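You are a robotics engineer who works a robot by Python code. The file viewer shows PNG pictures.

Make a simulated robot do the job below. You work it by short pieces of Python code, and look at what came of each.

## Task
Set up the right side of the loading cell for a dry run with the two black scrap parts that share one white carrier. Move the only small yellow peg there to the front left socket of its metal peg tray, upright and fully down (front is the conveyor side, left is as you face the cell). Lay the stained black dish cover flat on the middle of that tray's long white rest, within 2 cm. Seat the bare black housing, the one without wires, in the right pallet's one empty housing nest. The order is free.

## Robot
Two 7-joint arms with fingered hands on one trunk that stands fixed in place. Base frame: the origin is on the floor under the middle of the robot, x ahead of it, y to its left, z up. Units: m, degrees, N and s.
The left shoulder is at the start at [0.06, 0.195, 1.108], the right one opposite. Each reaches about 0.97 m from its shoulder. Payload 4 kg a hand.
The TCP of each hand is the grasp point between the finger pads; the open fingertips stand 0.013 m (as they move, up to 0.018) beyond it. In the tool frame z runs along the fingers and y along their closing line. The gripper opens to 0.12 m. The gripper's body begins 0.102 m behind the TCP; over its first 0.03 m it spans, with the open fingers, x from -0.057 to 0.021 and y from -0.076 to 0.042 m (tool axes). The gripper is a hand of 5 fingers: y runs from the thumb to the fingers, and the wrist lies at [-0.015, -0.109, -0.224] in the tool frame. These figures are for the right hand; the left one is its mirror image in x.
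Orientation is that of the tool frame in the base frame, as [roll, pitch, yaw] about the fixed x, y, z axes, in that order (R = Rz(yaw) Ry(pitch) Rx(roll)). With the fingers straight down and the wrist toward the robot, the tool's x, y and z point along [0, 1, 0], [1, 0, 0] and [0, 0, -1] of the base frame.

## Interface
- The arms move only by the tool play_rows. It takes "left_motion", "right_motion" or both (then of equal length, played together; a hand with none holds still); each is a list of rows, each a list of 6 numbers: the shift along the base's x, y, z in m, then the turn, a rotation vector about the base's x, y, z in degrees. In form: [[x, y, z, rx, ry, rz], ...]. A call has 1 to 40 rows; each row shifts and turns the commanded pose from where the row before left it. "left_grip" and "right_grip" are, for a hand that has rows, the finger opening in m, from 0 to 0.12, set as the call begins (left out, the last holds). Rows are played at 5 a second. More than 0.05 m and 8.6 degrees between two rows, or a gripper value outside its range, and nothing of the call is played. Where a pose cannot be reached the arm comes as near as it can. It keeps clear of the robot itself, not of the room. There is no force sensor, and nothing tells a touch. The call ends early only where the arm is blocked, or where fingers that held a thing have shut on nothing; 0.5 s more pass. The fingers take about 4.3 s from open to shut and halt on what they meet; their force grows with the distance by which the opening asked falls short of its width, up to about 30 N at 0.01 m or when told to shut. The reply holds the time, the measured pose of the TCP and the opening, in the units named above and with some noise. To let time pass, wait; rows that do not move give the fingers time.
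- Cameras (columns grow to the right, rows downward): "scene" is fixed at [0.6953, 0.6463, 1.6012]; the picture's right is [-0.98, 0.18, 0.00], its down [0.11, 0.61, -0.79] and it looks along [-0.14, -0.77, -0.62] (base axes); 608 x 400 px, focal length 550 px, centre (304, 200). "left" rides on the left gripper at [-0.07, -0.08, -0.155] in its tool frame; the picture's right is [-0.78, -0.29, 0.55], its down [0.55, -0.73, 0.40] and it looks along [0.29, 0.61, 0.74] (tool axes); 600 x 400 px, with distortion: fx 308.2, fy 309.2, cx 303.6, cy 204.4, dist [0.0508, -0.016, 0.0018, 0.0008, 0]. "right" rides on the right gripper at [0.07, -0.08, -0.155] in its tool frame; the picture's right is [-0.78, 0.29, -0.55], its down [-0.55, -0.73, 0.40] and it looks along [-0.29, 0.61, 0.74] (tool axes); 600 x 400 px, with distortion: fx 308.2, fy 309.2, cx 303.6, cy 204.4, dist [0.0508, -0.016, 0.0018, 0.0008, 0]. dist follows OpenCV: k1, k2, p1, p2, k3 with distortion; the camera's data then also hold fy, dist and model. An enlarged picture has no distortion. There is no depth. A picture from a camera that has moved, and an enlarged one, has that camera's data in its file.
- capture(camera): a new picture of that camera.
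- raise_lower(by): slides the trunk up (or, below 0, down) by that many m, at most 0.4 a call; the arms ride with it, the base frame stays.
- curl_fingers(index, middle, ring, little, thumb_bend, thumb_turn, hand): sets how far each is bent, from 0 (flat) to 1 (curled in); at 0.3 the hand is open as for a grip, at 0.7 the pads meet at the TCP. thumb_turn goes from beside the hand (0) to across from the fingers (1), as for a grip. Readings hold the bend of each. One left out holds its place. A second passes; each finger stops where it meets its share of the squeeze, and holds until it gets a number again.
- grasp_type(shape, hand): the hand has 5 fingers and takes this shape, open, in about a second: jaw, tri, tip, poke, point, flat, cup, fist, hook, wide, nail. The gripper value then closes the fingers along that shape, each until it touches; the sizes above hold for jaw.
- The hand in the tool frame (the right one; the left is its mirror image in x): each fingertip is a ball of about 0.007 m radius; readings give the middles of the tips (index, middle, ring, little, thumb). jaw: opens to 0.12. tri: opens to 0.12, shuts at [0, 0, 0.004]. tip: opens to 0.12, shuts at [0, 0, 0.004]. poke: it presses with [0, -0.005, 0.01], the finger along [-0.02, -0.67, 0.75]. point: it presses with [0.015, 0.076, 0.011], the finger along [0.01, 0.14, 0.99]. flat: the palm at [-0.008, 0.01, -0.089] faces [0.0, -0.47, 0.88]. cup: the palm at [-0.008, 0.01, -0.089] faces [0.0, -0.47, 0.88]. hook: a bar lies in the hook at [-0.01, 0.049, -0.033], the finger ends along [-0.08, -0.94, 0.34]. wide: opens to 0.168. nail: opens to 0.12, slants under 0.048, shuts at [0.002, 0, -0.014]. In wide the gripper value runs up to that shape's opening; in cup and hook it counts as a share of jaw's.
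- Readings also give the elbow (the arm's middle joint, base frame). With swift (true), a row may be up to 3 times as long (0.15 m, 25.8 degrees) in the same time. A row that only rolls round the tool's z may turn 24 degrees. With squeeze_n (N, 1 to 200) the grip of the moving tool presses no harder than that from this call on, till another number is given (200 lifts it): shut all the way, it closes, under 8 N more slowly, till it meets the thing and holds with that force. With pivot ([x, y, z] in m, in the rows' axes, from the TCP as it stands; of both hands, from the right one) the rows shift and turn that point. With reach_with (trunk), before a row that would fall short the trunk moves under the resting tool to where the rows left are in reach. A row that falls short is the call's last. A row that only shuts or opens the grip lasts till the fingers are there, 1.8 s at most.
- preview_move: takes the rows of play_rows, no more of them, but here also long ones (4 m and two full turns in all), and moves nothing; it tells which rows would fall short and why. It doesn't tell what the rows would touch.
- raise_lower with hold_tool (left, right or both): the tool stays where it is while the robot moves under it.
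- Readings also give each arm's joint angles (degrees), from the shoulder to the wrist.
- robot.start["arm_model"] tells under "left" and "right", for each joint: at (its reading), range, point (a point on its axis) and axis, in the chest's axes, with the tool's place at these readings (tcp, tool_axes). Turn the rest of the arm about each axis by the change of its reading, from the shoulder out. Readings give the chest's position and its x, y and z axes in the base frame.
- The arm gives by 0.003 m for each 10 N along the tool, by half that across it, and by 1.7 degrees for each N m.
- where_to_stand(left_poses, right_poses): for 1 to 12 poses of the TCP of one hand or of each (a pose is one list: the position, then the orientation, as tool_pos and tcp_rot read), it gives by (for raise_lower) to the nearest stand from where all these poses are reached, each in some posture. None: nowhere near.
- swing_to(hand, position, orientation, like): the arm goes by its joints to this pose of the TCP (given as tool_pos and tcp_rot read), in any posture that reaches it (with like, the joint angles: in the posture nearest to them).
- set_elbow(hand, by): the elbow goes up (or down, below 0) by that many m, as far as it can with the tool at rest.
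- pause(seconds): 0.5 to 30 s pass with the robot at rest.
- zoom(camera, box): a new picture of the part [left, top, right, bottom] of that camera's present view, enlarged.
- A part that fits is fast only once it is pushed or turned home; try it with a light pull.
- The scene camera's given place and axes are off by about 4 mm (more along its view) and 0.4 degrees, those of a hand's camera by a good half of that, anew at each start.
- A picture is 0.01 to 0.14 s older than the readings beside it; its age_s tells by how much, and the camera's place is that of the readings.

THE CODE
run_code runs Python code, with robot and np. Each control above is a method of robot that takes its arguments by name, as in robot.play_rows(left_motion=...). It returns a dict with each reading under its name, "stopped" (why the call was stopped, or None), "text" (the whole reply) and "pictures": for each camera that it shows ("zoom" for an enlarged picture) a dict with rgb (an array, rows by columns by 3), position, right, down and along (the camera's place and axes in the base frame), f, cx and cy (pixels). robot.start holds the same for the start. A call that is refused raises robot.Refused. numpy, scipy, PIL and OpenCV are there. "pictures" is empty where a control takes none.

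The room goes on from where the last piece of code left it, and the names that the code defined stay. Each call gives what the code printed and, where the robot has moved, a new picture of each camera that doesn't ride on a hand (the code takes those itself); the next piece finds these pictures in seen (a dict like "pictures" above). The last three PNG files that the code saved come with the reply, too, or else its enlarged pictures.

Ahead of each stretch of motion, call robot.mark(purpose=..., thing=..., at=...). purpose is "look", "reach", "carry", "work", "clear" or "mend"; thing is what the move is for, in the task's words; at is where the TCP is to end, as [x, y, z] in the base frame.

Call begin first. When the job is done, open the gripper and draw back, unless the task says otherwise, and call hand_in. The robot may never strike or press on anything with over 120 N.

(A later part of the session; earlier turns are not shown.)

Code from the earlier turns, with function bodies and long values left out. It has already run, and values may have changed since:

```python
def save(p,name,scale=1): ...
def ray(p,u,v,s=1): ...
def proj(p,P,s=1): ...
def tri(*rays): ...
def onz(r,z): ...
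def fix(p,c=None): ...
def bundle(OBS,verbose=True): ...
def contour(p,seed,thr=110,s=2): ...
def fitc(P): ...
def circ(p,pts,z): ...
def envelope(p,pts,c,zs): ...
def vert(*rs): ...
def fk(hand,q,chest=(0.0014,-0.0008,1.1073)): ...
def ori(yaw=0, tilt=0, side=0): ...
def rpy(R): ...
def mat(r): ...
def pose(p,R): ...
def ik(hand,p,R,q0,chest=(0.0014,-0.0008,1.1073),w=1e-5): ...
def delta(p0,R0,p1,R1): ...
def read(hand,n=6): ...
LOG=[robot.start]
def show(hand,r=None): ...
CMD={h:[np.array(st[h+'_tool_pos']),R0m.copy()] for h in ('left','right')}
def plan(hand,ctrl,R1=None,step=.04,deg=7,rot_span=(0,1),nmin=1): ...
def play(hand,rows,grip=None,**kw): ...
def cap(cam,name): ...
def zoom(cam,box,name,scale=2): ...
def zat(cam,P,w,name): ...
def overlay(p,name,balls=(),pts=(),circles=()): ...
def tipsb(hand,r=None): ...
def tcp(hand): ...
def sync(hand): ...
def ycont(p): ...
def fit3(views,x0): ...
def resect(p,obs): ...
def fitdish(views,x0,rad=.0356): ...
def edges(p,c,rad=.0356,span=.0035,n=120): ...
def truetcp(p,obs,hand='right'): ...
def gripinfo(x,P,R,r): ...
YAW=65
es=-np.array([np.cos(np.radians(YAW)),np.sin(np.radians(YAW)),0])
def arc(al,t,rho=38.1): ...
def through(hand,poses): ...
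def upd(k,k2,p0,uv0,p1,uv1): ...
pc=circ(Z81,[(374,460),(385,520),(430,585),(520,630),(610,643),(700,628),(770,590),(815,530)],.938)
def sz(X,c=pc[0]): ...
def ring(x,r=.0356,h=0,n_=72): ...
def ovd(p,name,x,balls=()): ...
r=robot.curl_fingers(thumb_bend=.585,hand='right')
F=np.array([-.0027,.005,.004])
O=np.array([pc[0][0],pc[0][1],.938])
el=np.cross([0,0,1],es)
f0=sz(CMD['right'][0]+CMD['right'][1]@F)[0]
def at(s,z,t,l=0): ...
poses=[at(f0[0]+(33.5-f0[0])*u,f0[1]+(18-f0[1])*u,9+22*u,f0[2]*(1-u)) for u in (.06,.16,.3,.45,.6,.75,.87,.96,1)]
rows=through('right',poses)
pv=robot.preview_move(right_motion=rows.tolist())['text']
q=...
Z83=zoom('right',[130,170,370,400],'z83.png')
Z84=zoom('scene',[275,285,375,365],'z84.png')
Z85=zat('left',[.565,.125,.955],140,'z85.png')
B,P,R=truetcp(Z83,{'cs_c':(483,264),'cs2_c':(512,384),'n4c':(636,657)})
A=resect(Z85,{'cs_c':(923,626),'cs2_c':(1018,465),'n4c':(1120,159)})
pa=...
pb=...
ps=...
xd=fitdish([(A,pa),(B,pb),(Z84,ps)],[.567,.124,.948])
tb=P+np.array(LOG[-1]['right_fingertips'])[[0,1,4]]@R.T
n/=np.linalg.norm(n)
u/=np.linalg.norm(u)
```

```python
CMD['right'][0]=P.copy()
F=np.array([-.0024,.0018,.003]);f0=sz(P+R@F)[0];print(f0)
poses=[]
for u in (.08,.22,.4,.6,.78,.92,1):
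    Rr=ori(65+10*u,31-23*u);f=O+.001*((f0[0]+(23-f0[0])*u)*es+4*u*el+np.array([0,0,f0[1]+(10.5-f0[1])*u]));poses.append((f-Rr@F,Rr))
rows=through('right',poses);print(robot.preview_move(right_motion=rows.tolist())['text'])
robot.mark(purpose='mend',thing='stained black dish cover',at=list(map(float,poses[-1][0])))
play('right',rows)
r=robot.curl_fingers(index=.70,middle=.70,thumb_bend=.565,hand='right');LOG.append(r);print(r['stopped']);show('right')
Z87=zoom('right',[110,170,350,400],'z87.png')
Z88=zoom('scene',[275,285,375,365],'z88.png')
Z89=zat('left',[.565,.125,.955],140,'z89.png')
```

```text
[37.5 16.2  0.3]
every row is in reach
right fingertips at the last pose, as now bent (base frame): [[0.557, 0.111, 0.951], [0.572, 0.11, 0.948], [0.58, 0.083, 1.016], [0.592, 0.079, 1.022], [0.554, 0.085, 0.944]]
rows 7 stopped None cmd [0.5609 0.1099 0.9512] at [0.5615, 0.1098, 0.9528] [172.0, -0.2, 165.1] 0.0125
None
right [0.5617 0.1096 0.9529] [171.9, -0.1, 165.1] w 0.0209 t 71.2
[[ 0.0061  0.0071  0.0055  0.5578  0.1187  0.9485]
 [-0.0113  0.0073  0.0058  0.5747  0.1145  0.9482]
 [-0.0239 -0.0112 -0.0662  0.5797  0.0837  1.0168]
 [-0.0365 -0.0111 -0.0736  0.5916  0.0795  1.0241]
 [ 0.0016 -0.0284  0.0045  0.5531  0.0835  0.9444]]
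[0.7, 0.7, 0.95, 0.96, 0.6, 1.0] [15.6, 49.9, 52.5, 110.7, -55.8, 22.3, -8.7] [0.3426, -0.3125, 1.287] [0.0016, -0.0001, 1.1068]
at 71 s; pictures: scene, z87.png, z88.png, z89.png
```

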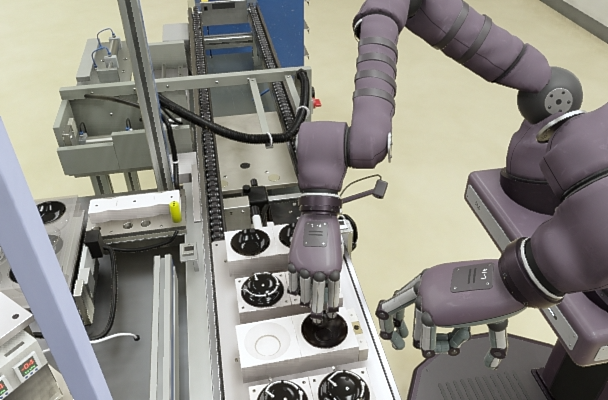

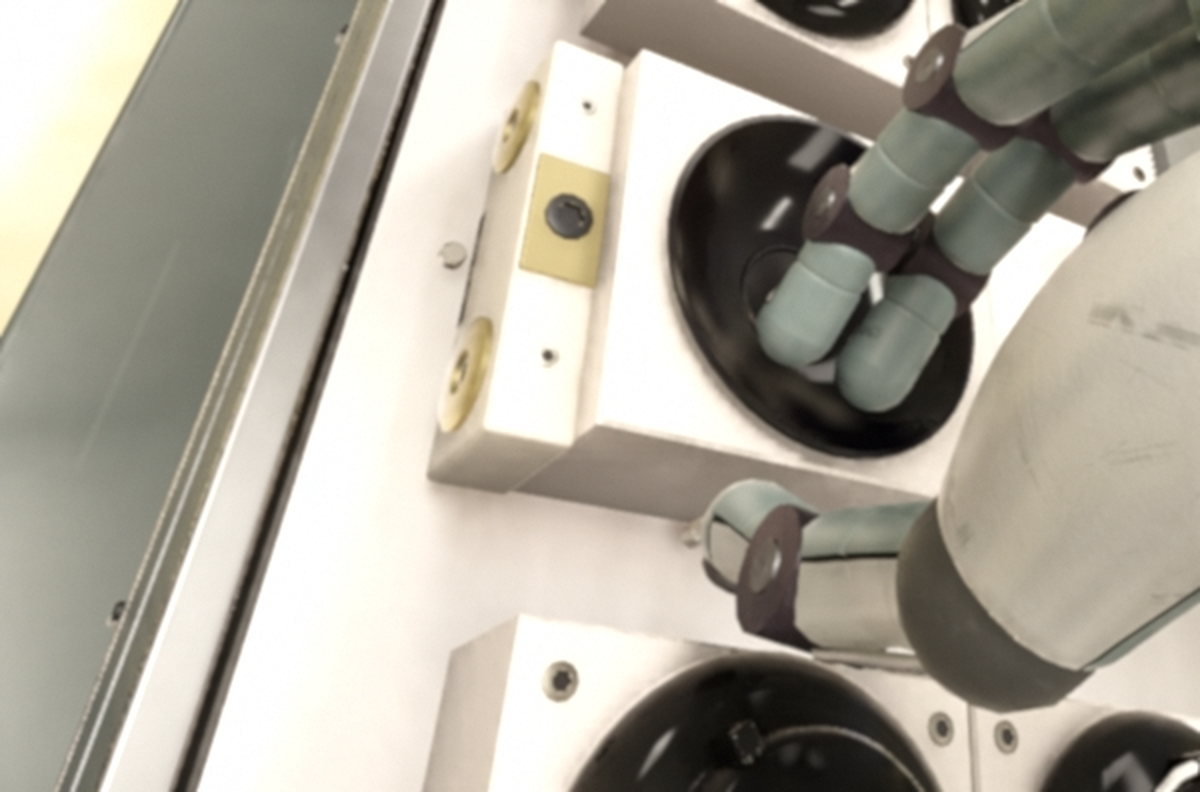

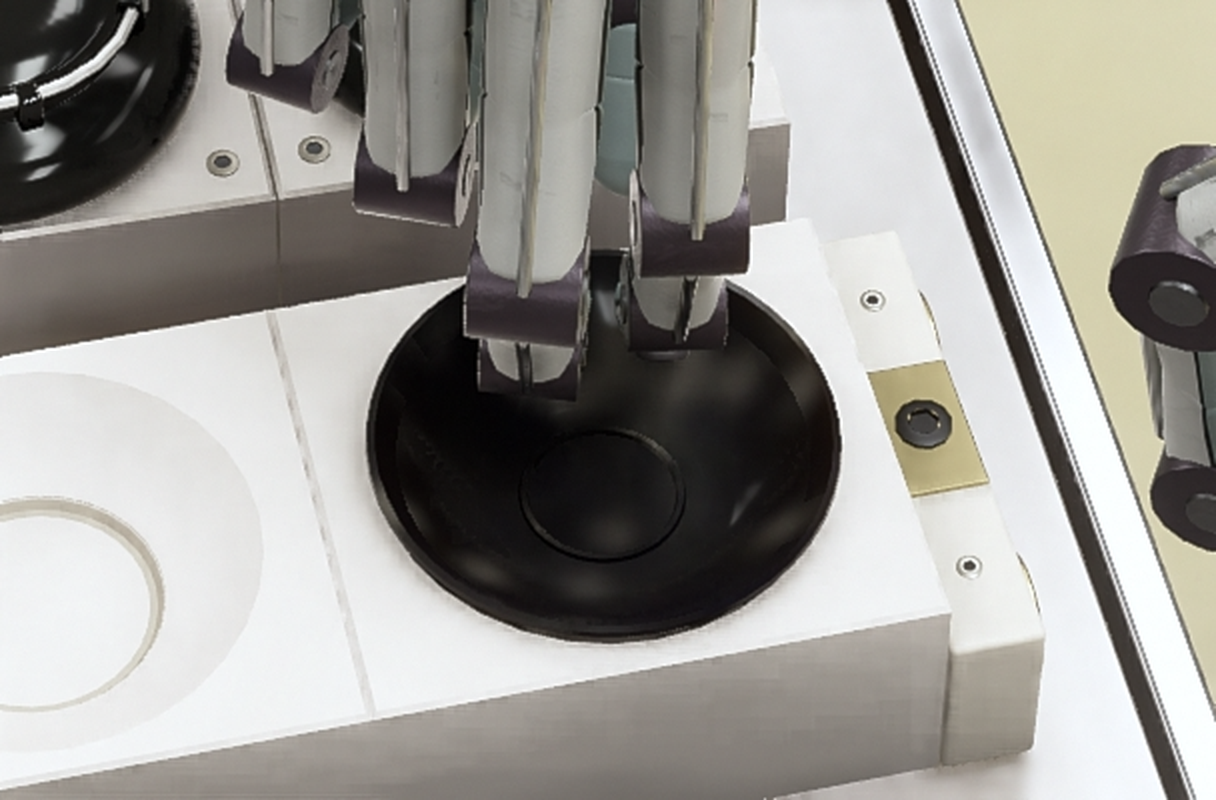

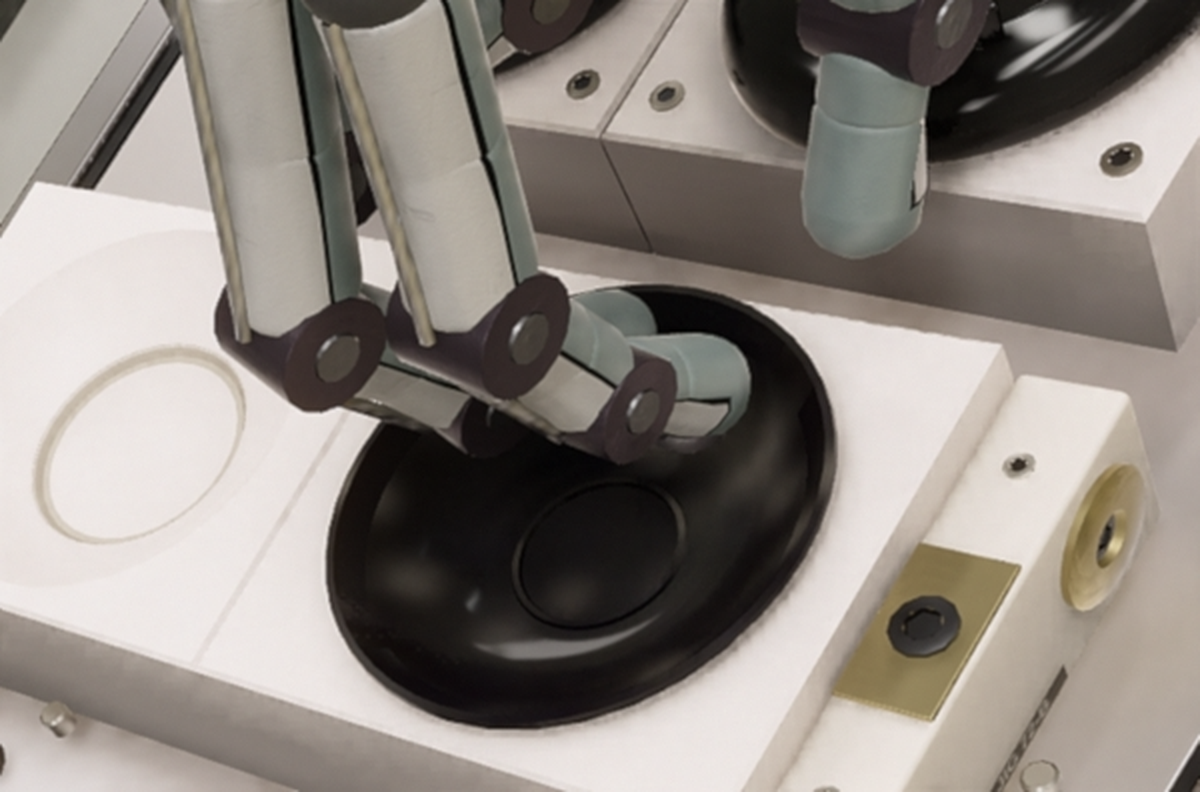

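```python
B,P,R=truetcp(Z87,{'cs_c':(569,216),'cs2_c':(549,356),'n4c':(560,680),'m4c':(1006,737)})
print('cmd',CMD['right'][0]);CMD['right'][0]=.7*P+.3*CMD['right'][0]
YAW=75;es=-np.array([np.cos(np.radians(YAW)),np.sin(np.radians(YAW)),0]);el=np.cross([0,0,1],es)
F=np.array([-.0026,.007,.005]);f0=sz(CMD['right'][0]+CMD['right'][1]@F)[0];print(f0)
path=[(17,8,6,f0[2]/2),(14.5,4.5,2.5,0),(13.5,1.5,.5,0),(13.5,0,0,0),(14.5,.4,.7,0),(16.8,1.6,2.7,0),(19.8,3.4,5.2,0),(23,5.6,8,0),(25.8,7.5,10.4,0),(27.3,8.6,11.6,0),(27.8,8.9,12,0)]
poses=[at(*x) for x in path];rows=through('right',poses);print(robot.preview_move(right_motion=rows.tolist())['text'])
robot.mark(purpose='mend',thing='stained black dish cover',at=list(map(float,poses[-1][0])))
play('right',rows);show('right')
Z90=zoom('right',[110,170,350,400],'z90.png')
Z91=zoom('scene',[275,285,375,365],'z91.png')
Z92=zat('left',[.565,.125,.955],140,'z92.png')
```

```text
shift [-0.0022 -0.0008  0.0009] [ 1.5 -1.2 -2.4 -1.4 -0.1  0.4  0.3  1.8]
true tcp [0.5606 0.1092 0.952 ] [171.9   -0.17 165.03]
cmd [0.5609 0.1099 0.9512]
[18.5  9.8  0.1]
every row is in reach
right fingertips at the last pose, as now bent (base frame): [[0.556, 0.109, 0.947], [0.572, 0.104, 0.947], [0.576, 0.069, 1.013], [0.589, 0.065, 1.019], [0.551, 0.073, 0.94]]
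rows 11 stopped None cmd [0.5581 0.1002 0.9503] at [0.5597, 0.1003, 0.951] [167.9, -0.2, 165.2] 0.022
right [0.5597 0.1003 0.951 ] [167.9, -0.2, 165.2] w 0.022 t 74.0
[[ 0.007   0.0069  0.0049  0.5549  0.1096  0.9477]
 [-0.0103  0.0078  0.0035  0.5718  0.1058  0.9492]
 [-0.0239 -0.0112 -0.0662  0.5767  0.0701  1.0133]
 [-0.0365 -0.0111 -0.0736  0.5885  0.0655  1.0205]
 [ 0.0016 -0.0284  0.0045  0.5513  0.0748  0.9407]]
[0.7, 0.7, 0.95, 0.96, 0.6, 1.0] [20.0, 49.6, 54.3, 113.5, -54.7, 18.2, -11.8] [0.335, -0.3308, 1.2794] [0.0014, 0.0001, 1.1068]
at 74 s; pictures: scene, z90.png, z91.png, z92.png
```

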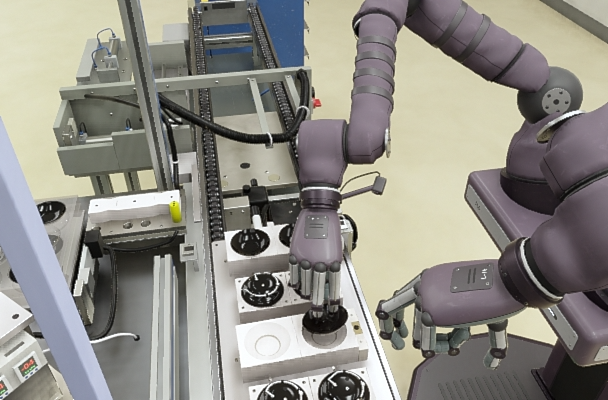

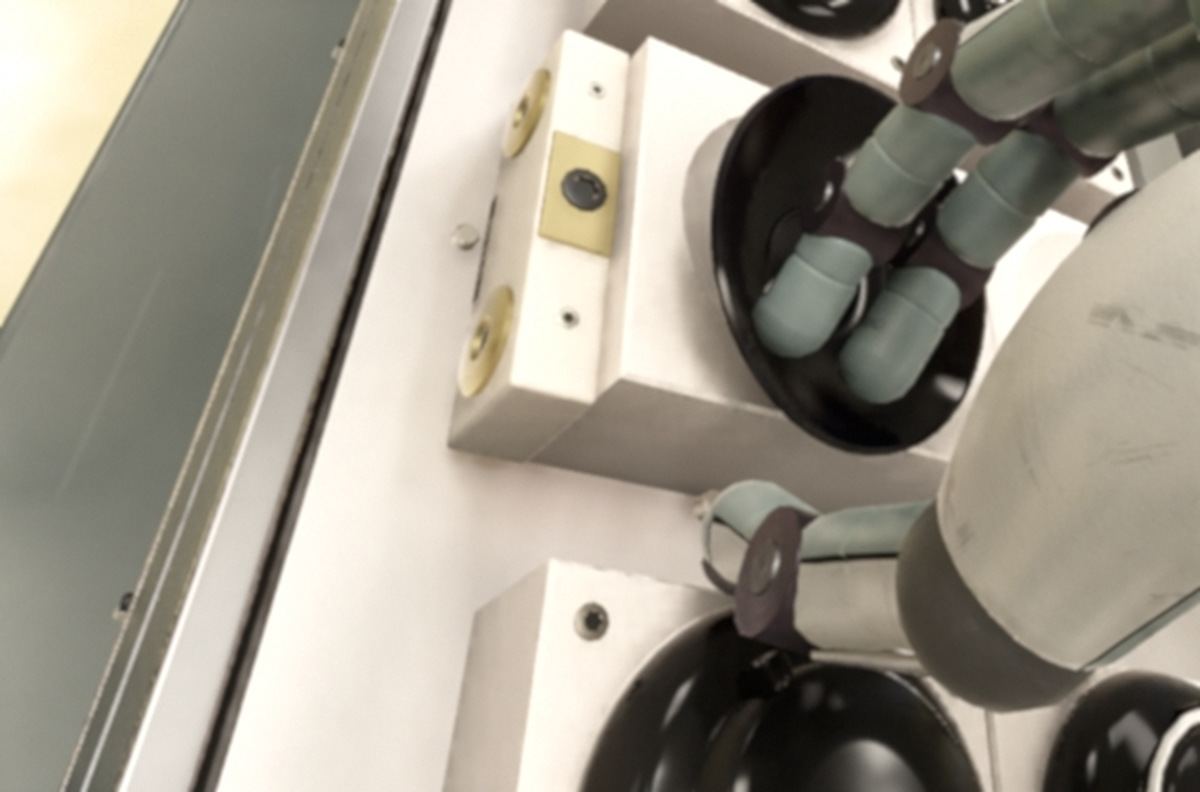

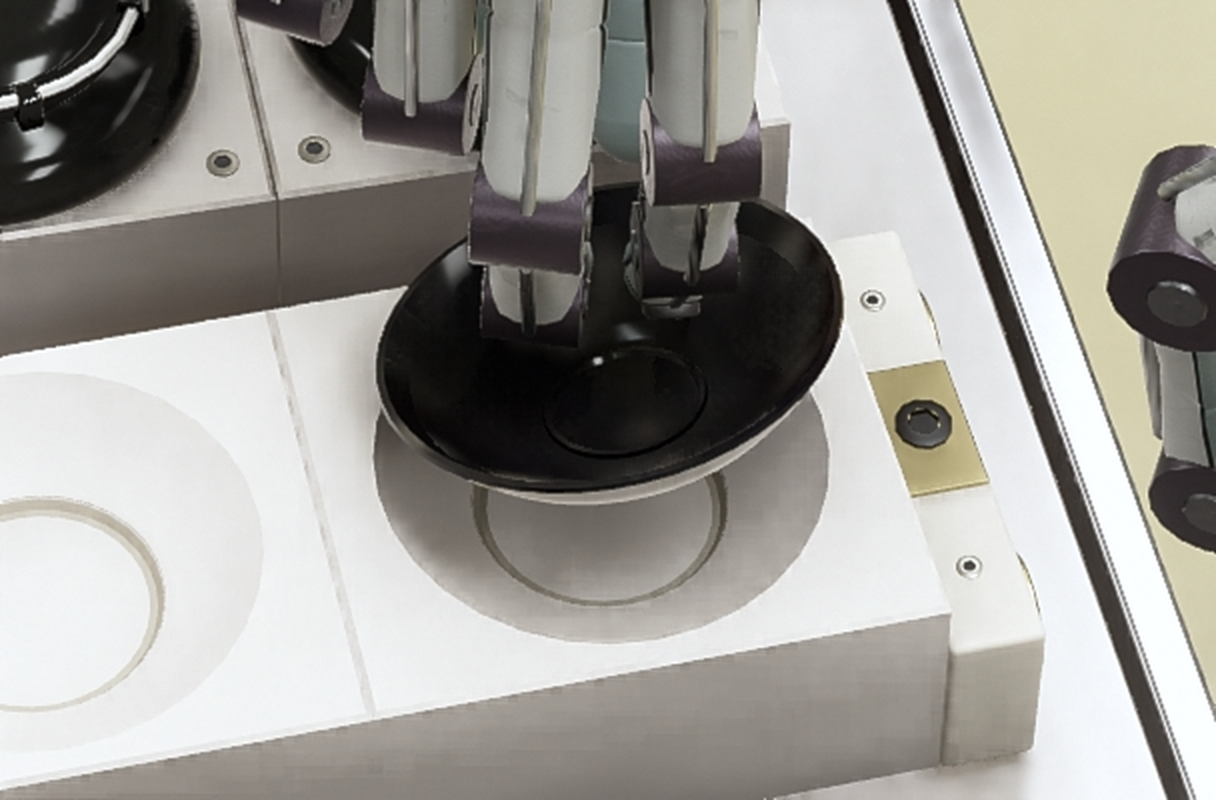

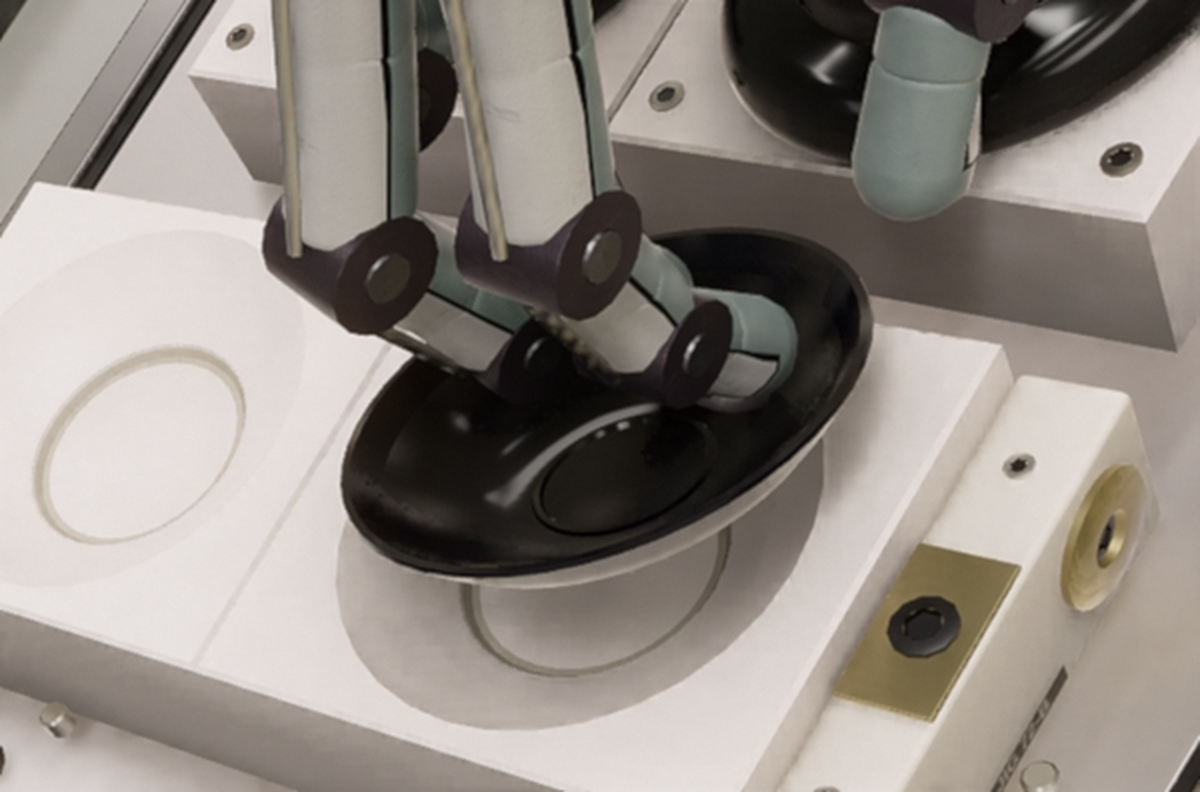

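```python
B,P,R=truetcp(Z90,{'cs_c':(584,189),'cs2_c':(569,318),'n4c':(591,621)})
A=resect(Z92,{'cs_c':(923,626),'cs2_c':(1018,465),'n4c':(1120,159)})
pa=[(660,237),(730,228),(800,238),(850,265),(873,320),(860,375),(815,435),(750,487),(670,531),(590,562),(490,578),(410,570),(360,535),(341,480),(360,415),(410,357)]
pb=[(895,100),(860,80),(820,75),(770,93),(730,140),(712,220),(718,290),(742,355),(785,420),(840,451),(890,453),(940,430),(975,375),(985,320)]
ps=[(465,243),(420,280),(385,330),(377,375),(395,430),(450,474),(540,492),(640,485),(730,450),(800,400),(836,345),(843,290),(820,238),(770,202),(615,189)]
def dishstate(views,P,R,x0):
    xd=fitdish(views,x0);gripinfo(xd,P,R,LOG[-1])
    tb=P+np.array(LOG[-1]['right_fingertips'])[[0,1,4]]@R.T
    print('tips (s,z,lat)',sz(tb))
    n=np.array([-xd[3],-xd[4],1]);n/=np.linalg.norm(n);u=es-n*(es@n);u/=np.linalg.norm(u)
    print('centre',sz(xd[:3]),'rim',sz(xd[:3]+.0356*u),'base',sz(xd[:3]-.016*n),'sph',sz(xd[:3]+.0295*n),'lean s,lat',np.degrees(np.arcsin([n@es,n@el])))
    return xd,tb
xd,tb=dishstate([(A,pa),(B,pb),(Z91,ps)],P,R,[.567,.12,.95])
ovd(A,'a.png',xd,tb);ovd(B,'b.png',xd,tb)
Z93=zat('left',[.566,.122,.945],90,'z93.png')
```

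```text
shift [-0.0009 -0.0005  0.    ] [ 1.  -0.5 -2.  -0.5  0.5  0.8]
true tcp [0.558  0.1004 0.9521] [167.85  -0.23 165.14]
shift [-0.0005 -0.0008  0.0002] [-0.4 -0.8  0.8  1.  -0.1 -0.5]
centre [0.5669 0.1241 0.9536] slope deg (x,y) [-9.36 15.26] med 0.341
dish in tool [-0.0025  0.0249  0.0038] normal in tool [-0.212  -0.     -0.9773] tips above rim [-0.0031  0.002  -0.0015] radial [0.0202 0.0187 0.0534]
tips (s,z,lat) [[27.7 10.8 -9.8]
 [27.1 12.3  7.5]
 [62.3  3.7 -4.3]]
centre [[10.3 15.6 -0.3]] rim [[45.2  8.5 -1.9]] base [[ 7.   0.3 -3.7]] sph [[16.4 43.7  6.1]] lean s,lat [11.8426 12.4991]
at 74 s; pictures: a.png, b.png, z93.png
```

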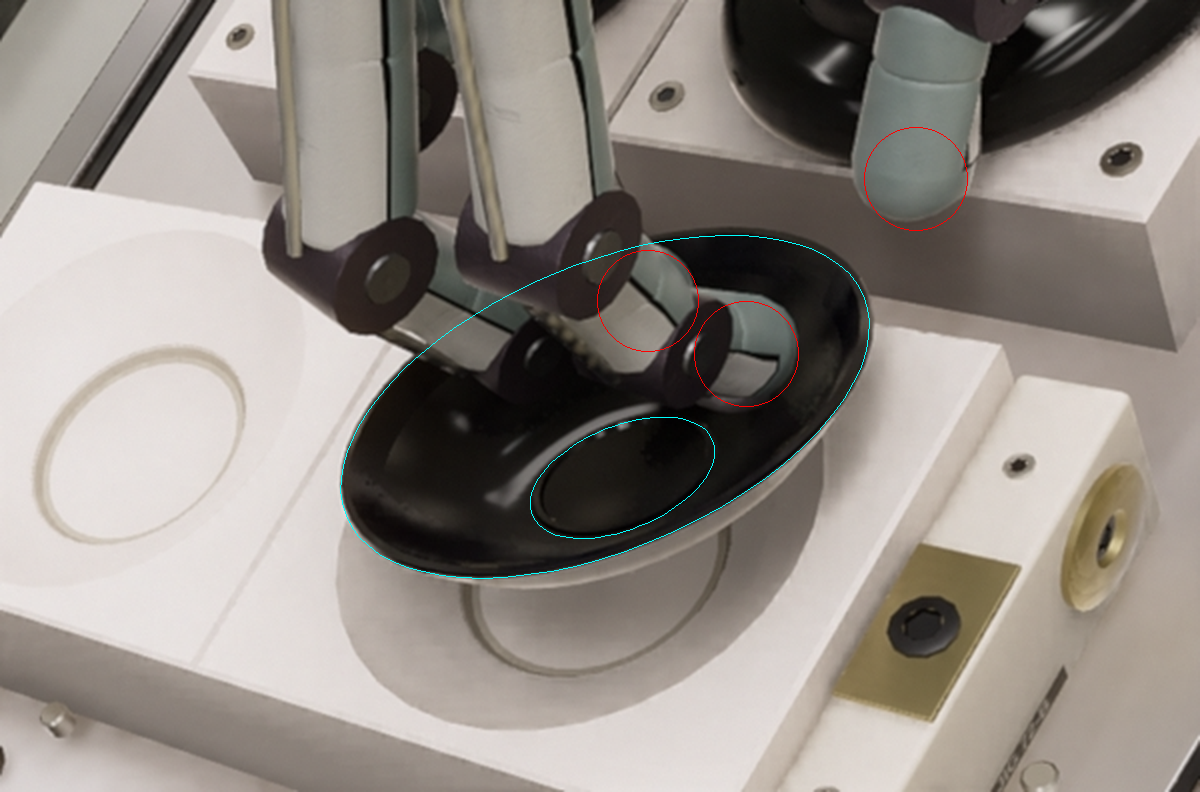

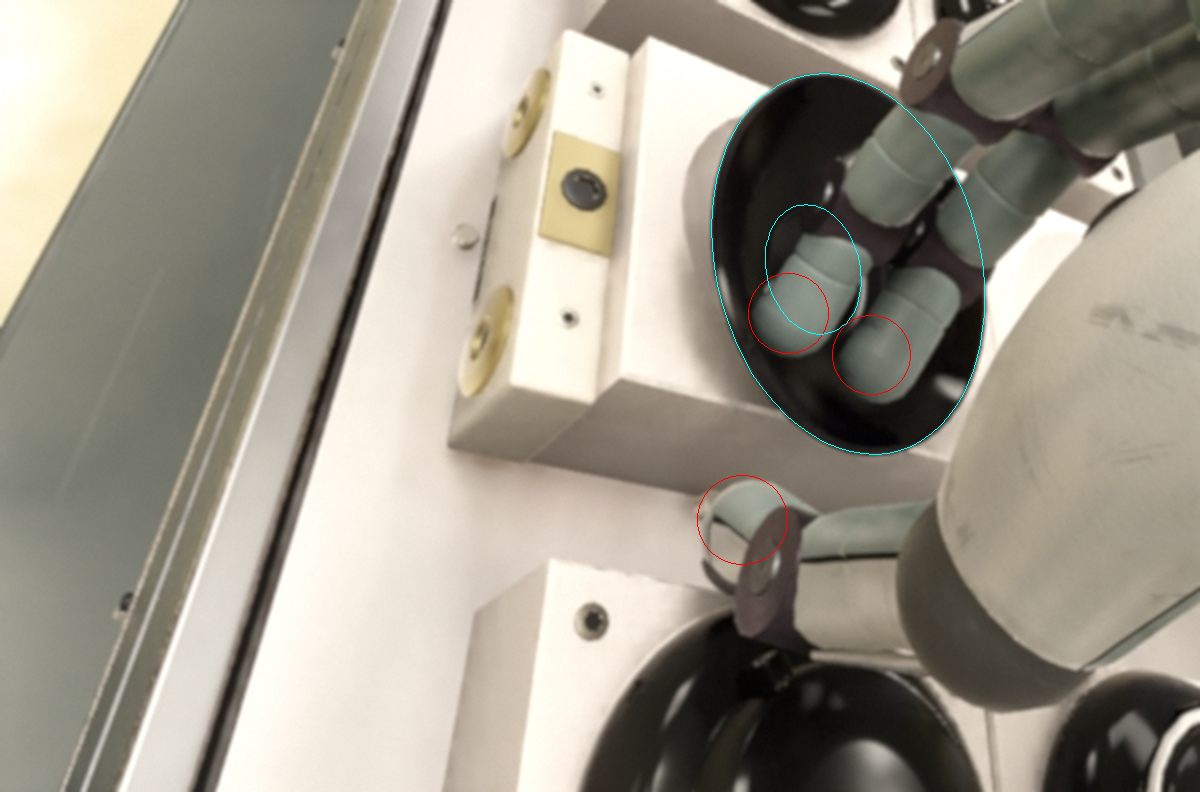

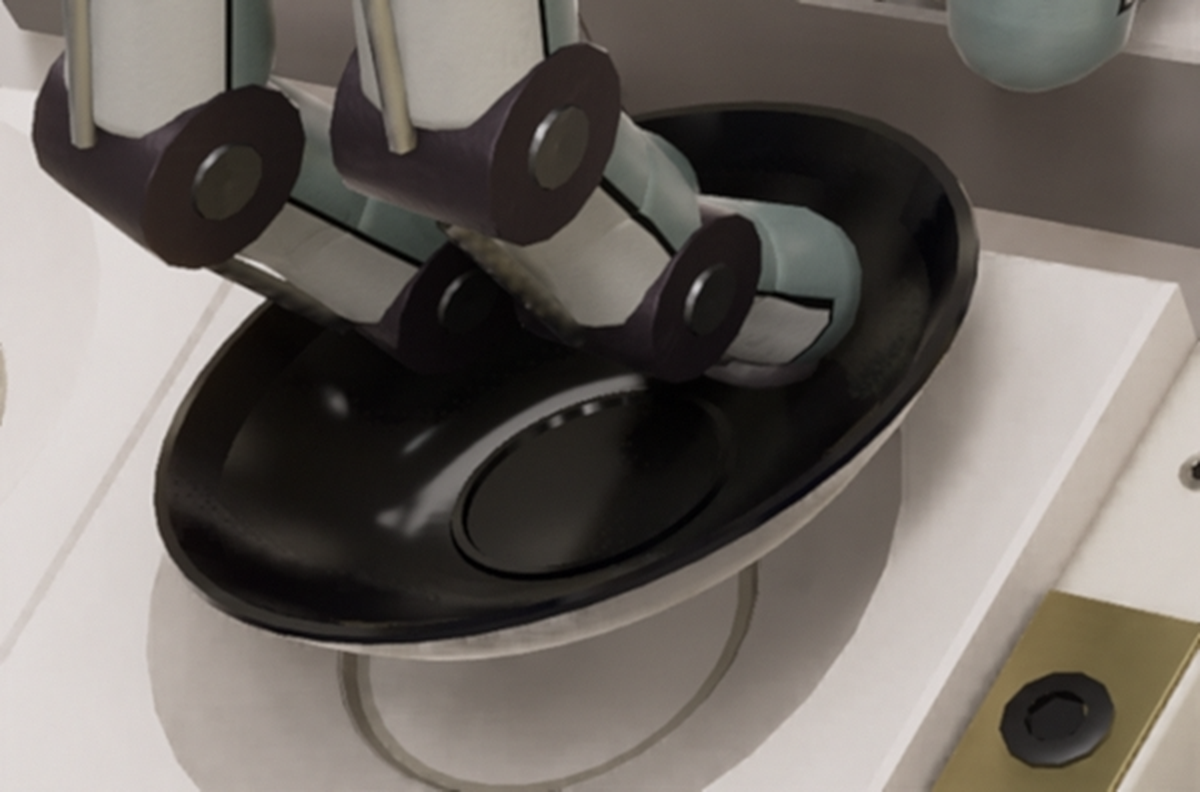

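```python
r=robot.curl_fingers(thumb_bend=.61,hand='right');LOG.append(r);print(r['right_fingertips'][4])
f0=sz(CMD['right'][0]+CMD['right'][1]@F)[0];print(f0)
poses=[at(f0[0]+.4*u,f0[1]+.2*u,12+8*u,f0[2]) for u in (.15,.45,.8,1)]
play('right',through('right',poses));show('right')
Z94=zoom('right',[110,170,350,400],'z94.png')
Z95=zoom('scene',[275,285,375,365],'z95.png')
Z96=zat('left',[.565,.125,.955],140,'z96.png')
```

```text
[0.0021, -0.0218, 0.0037]
[27.8  8.9 -0. ]
rows 4 stopped None cmd [0.5579 0.0994 0.9494] at [0.5591, 0.0999, 0.9508] [159.7, -0.1, 165.3] 0.0145
right [0.5591 0.0999 0.9508] [159.7, -0.1, 165.3] w 0.0145 t 76.7
[[ 0.007   0.0069  0.0049  0.5544  0.1096  0.9486]
 [-0.0118  0.0065  0.0051  0.5725  0.1045  0.9483]
 [-0.0239 -0.0112 -0.0662  0.5738  0.0614  1.009 ]
 [-0.0365 -0.0111 -0.0736  0.5854  0.0558  1.0159]
 [ 0.0021 -0.0218  0.0037  0.5522  0.0819  0.9398]]
[0.7, 0.7, 0.95, 0.96, 0.6, 1.0] [26.5, 52.0, 57.3, 116.7, -55.0, 10.9, -16.1] [0.3354, -0.3561, 1.2621] [0.0012, -0.0001, 1.1069]
at 77 s; pictures: scene, z94.png, z95.png, z96.png
```

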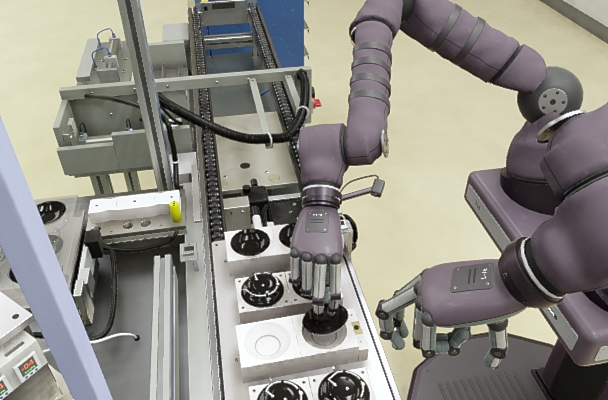

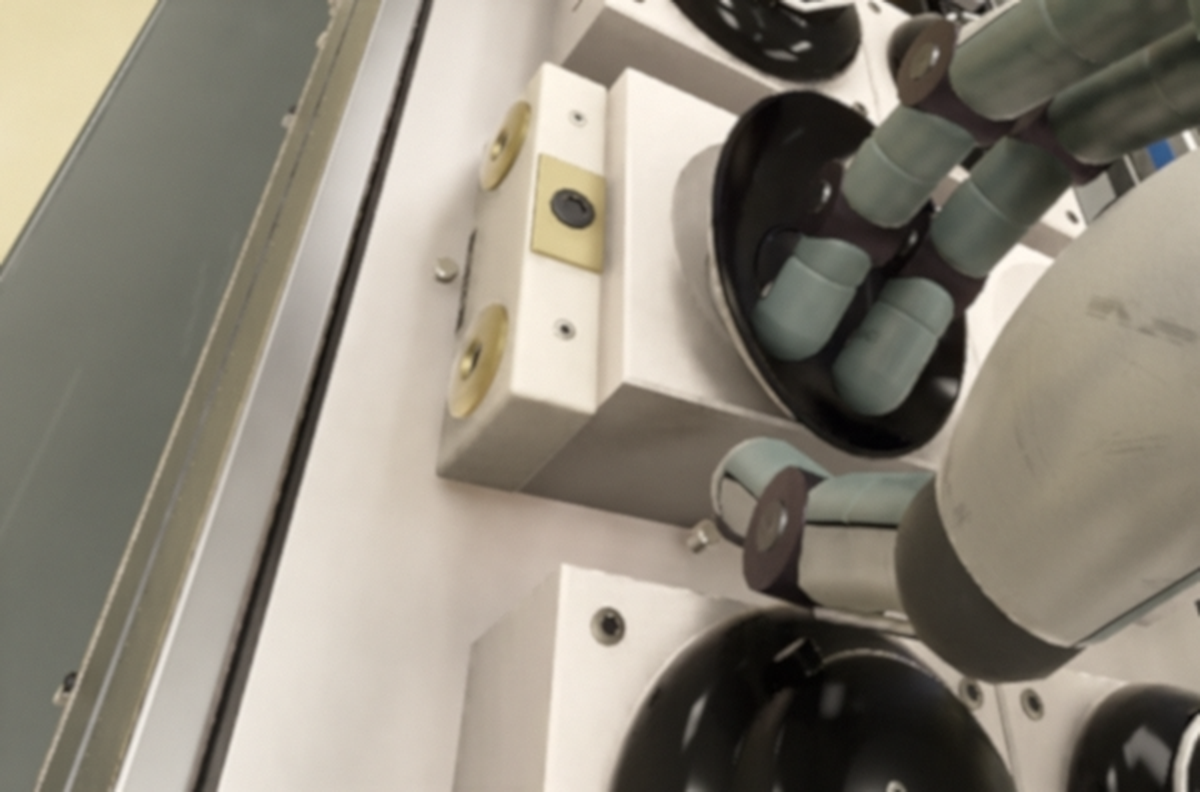

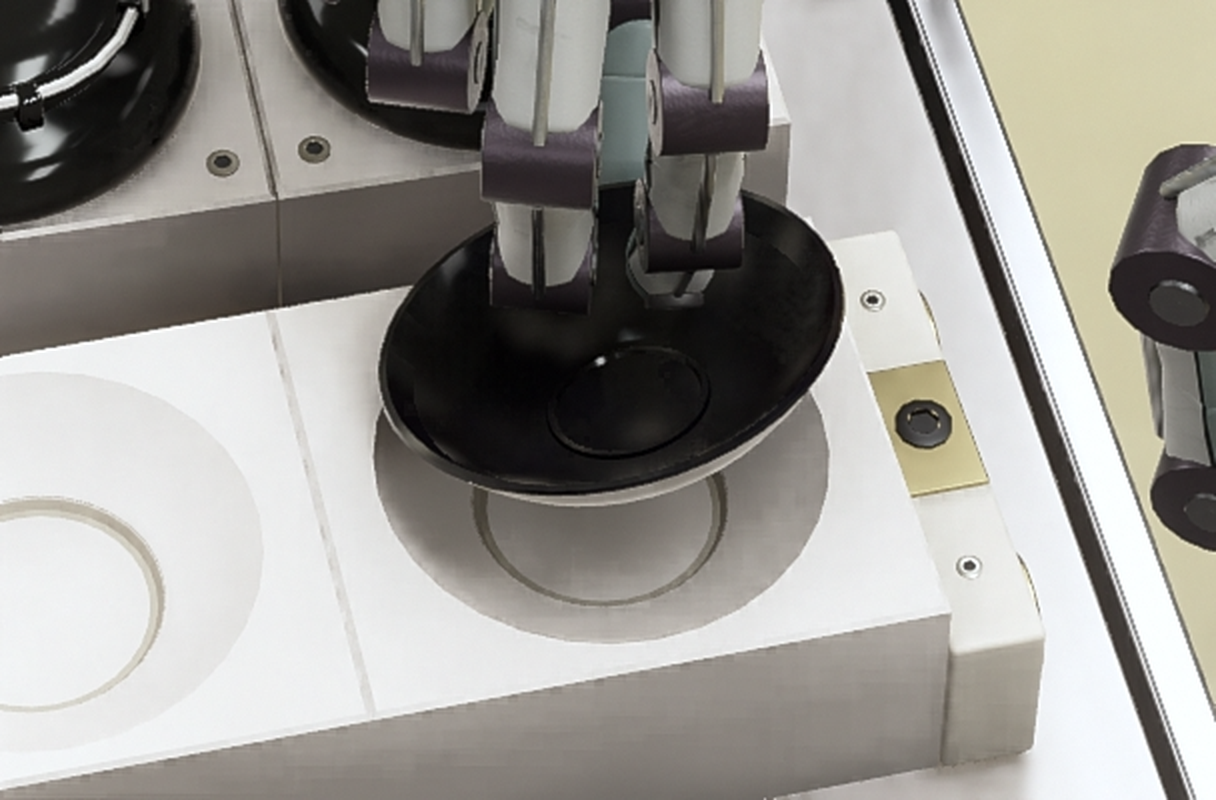

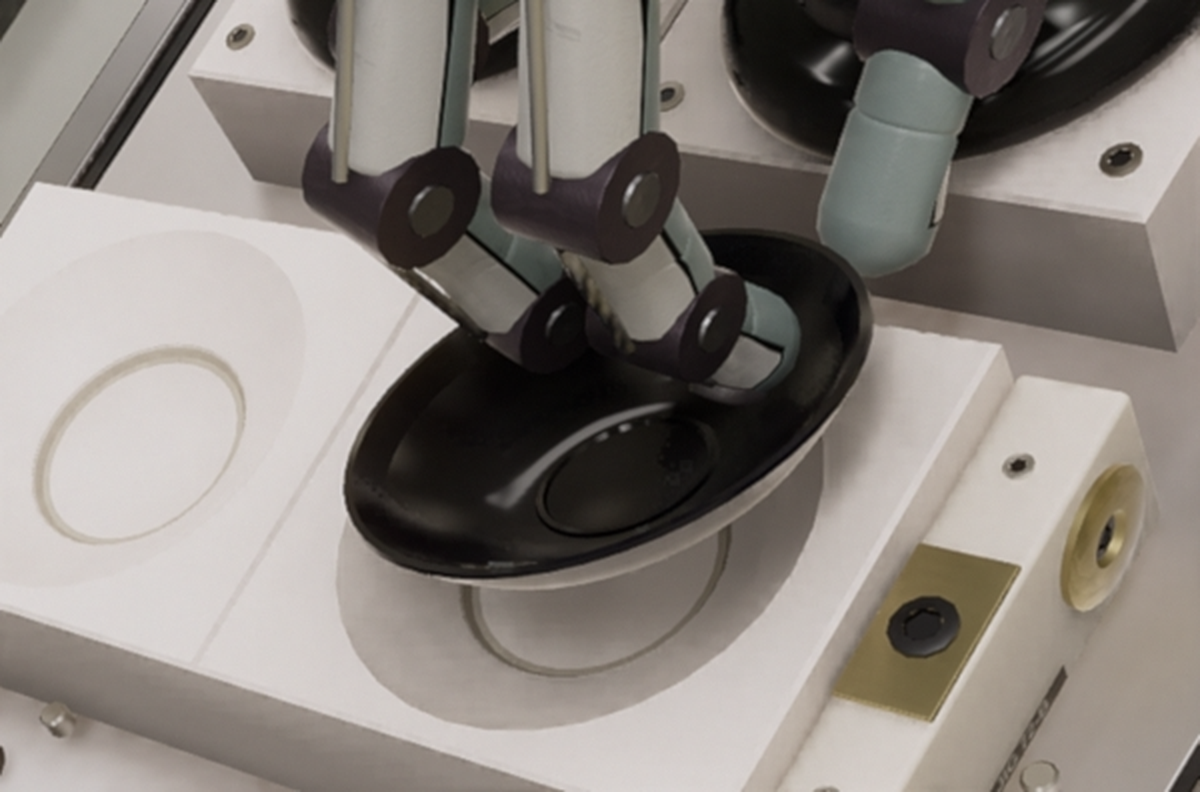

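```python
r=robot.curl_fingers(thumb_bend=.76,hand='right');LOG.append(r);print(r['stopped']);show('right')
Z97=zoom('right',[110,170,350,400],'z97.png')
Z98=zoom('scene',[275,285,375,365],'z98.png')
Z99=zat('left',[.565,.125,.955],140,'z99.png')
```

```text
None
right [0.5603 0.0985 0.95  ] [159.7, -0.2, 165.2] w 0.0031 t 77.9
[[ 0.0071  0.0093  0.0048  0.5561  0.1104  0.9487]
 [-0.0114  0.0093  0.0054  0.574   0.1058  0.9481]
 [-0.0239 -0.0112 -0.0662  0.5751  0.06    1.0081]
 [-0.0365 -0.0111 -0.0736  0.5866  0.0544  1.015 ]
 [ 0.0034 -0.0072  0.0011  0.5554  0.0932  0.9465]]
[0.68, 0.68, 0.95, 0.96, 0.66, 1.0] [26.7, 52.1, 57.3, 116.8, -55.0, 10.8, -16.2] [0.3322, -0.3582, 1.2629] [0.0014, -0.0002, 1.1068]
at 78 s; pictures: scene, z97.png, z98.png, z99.png
```

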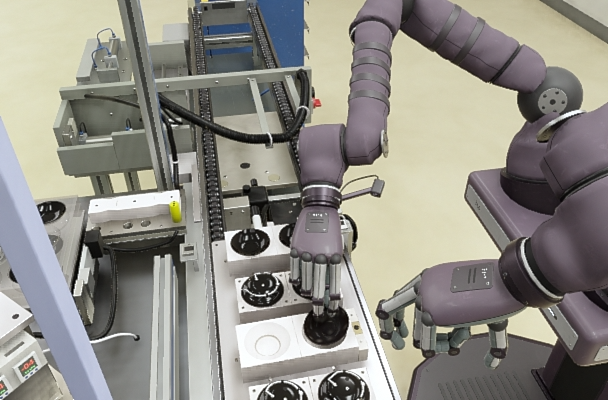

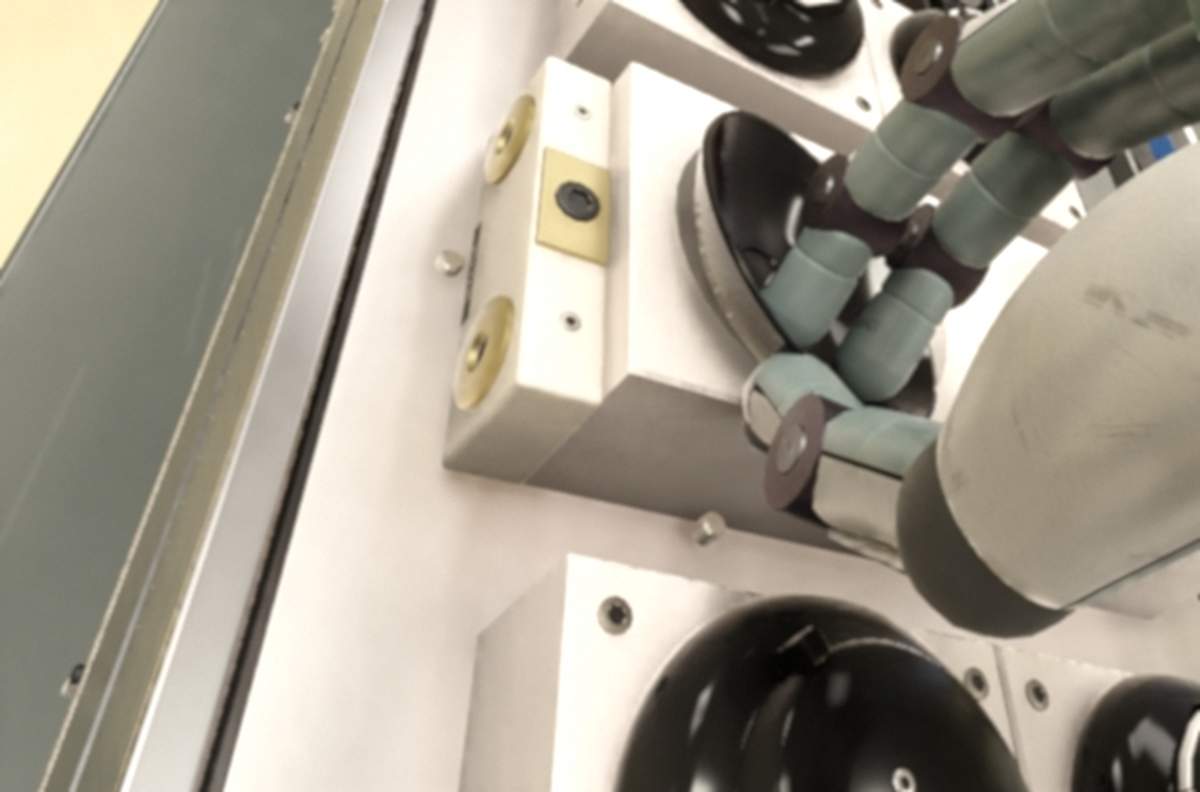

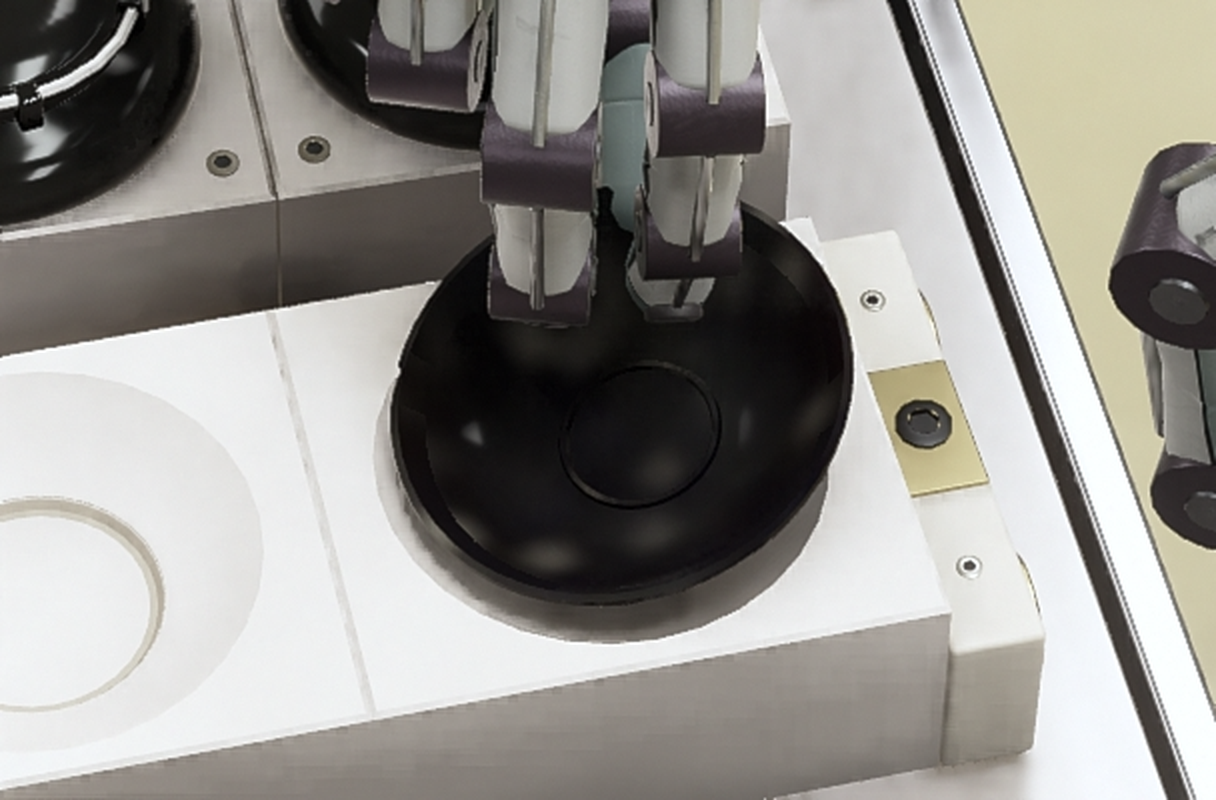

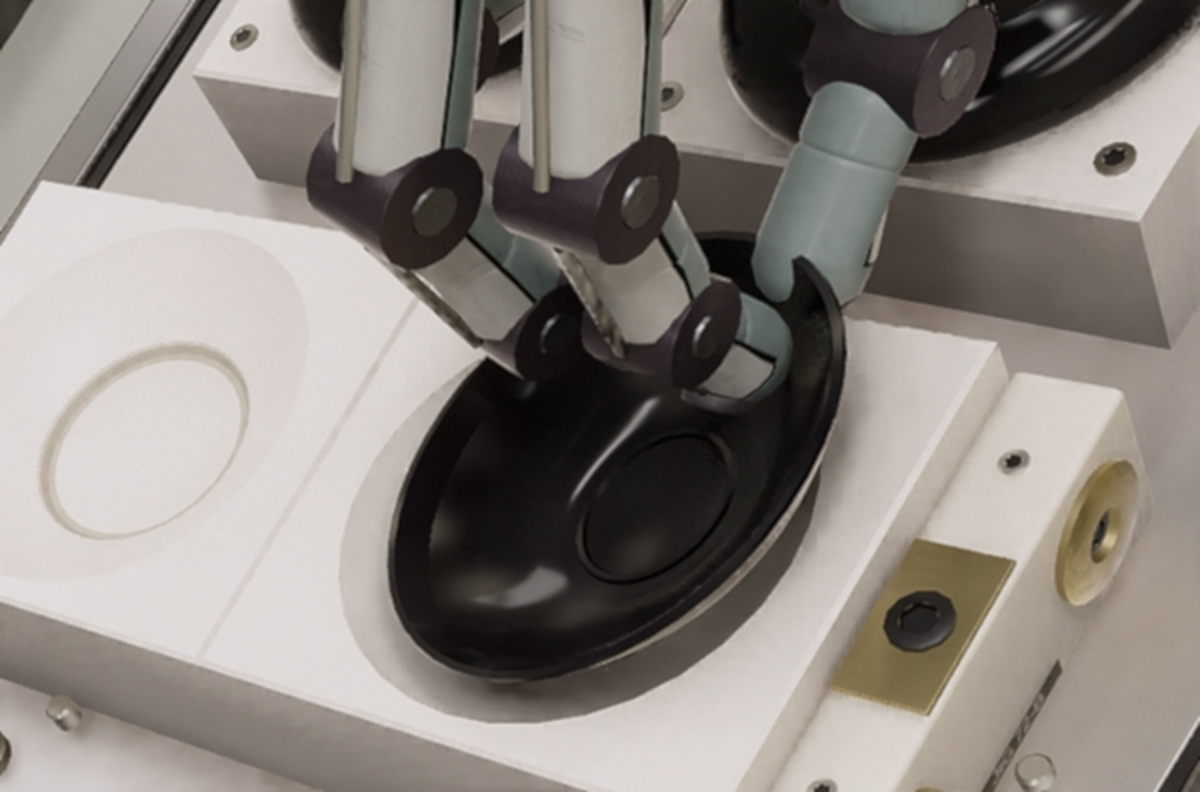

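```python
B,P,R=truetcp(Z97,{'cs_c':(577,200),'cs2_c':(571,320),'n4c':(615,614)})
A=resect(Z99,{'cs_c':(919,621),'cs2_c':(1013,461),'n4c':(1114,158)})
pa=[(705,235),(745,232),(815,268),(840,310),(845,360),(828,440),(785,515),(720,585),(650,640),(580,670),(510,678),(440,660),(398,612),(389,550),(403,475),(440,405),(480,363)]
pb=[(812,155),(775,125),(735,111),(710,125),(701,165),(712,225),(745,290),(775,330),(930,410),(932,370)]
ps=[(490,238),(440,287),(405,348),(391,420),(402,490),(445,555),(520,594),(600,602),(690,582),(770,535),(830,460),(853,375),(843,295),(805,238),(745,201)]
xd,tb=dishstate([(A,pa),(B,pb),(Z98,ps)],P,R,[.567,.125,.948])
Z100=zat('left',[.56,.102,.948],60,'z100.png')
Z101=zoom('right',[235,240,335,320],'z101.png')
```

```text
shift [-0.0015 -0.0008  0.0001] [ 1.8 -1.7 -1.9 -0.4 -0.3  1.5]
true tcp [0.558  0.0998 0.95  ] [159.67  -0.26 165.3 ]
shift [-0.0005 -0.0009  0.0001] [-0.4 -1.4  0.8  1.2 -0.1 -0.1]
centre [0.5658 0.128  0.9455] slope deg (x,y) [-15.37  -4.7 ] med 0.228
dish in tool [-0.0004  0.0259  0.0144] normal in tool [-0.2255  0.468  -0.8545] tips above rim [-0.0013  0.0024 -0.005 ] radial [0.0205 0.0217 0.0355]
tips (s,z,lat) [[25.7 10.7 -9.8]
 [25.4 10.1  8.7]
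 [42.5  8.4 -6. ]]
centre [[ 6.8  7.5 -2.4]] rim [[42.  12.4 -1.2]] base [[ 9.1 -7.9 -6. ]] sph [[ 2.6 35.9  4.4]] lean s,lat [-8.2306 13.2409]
at 78 s; pictures: z100.png, z101.png
```

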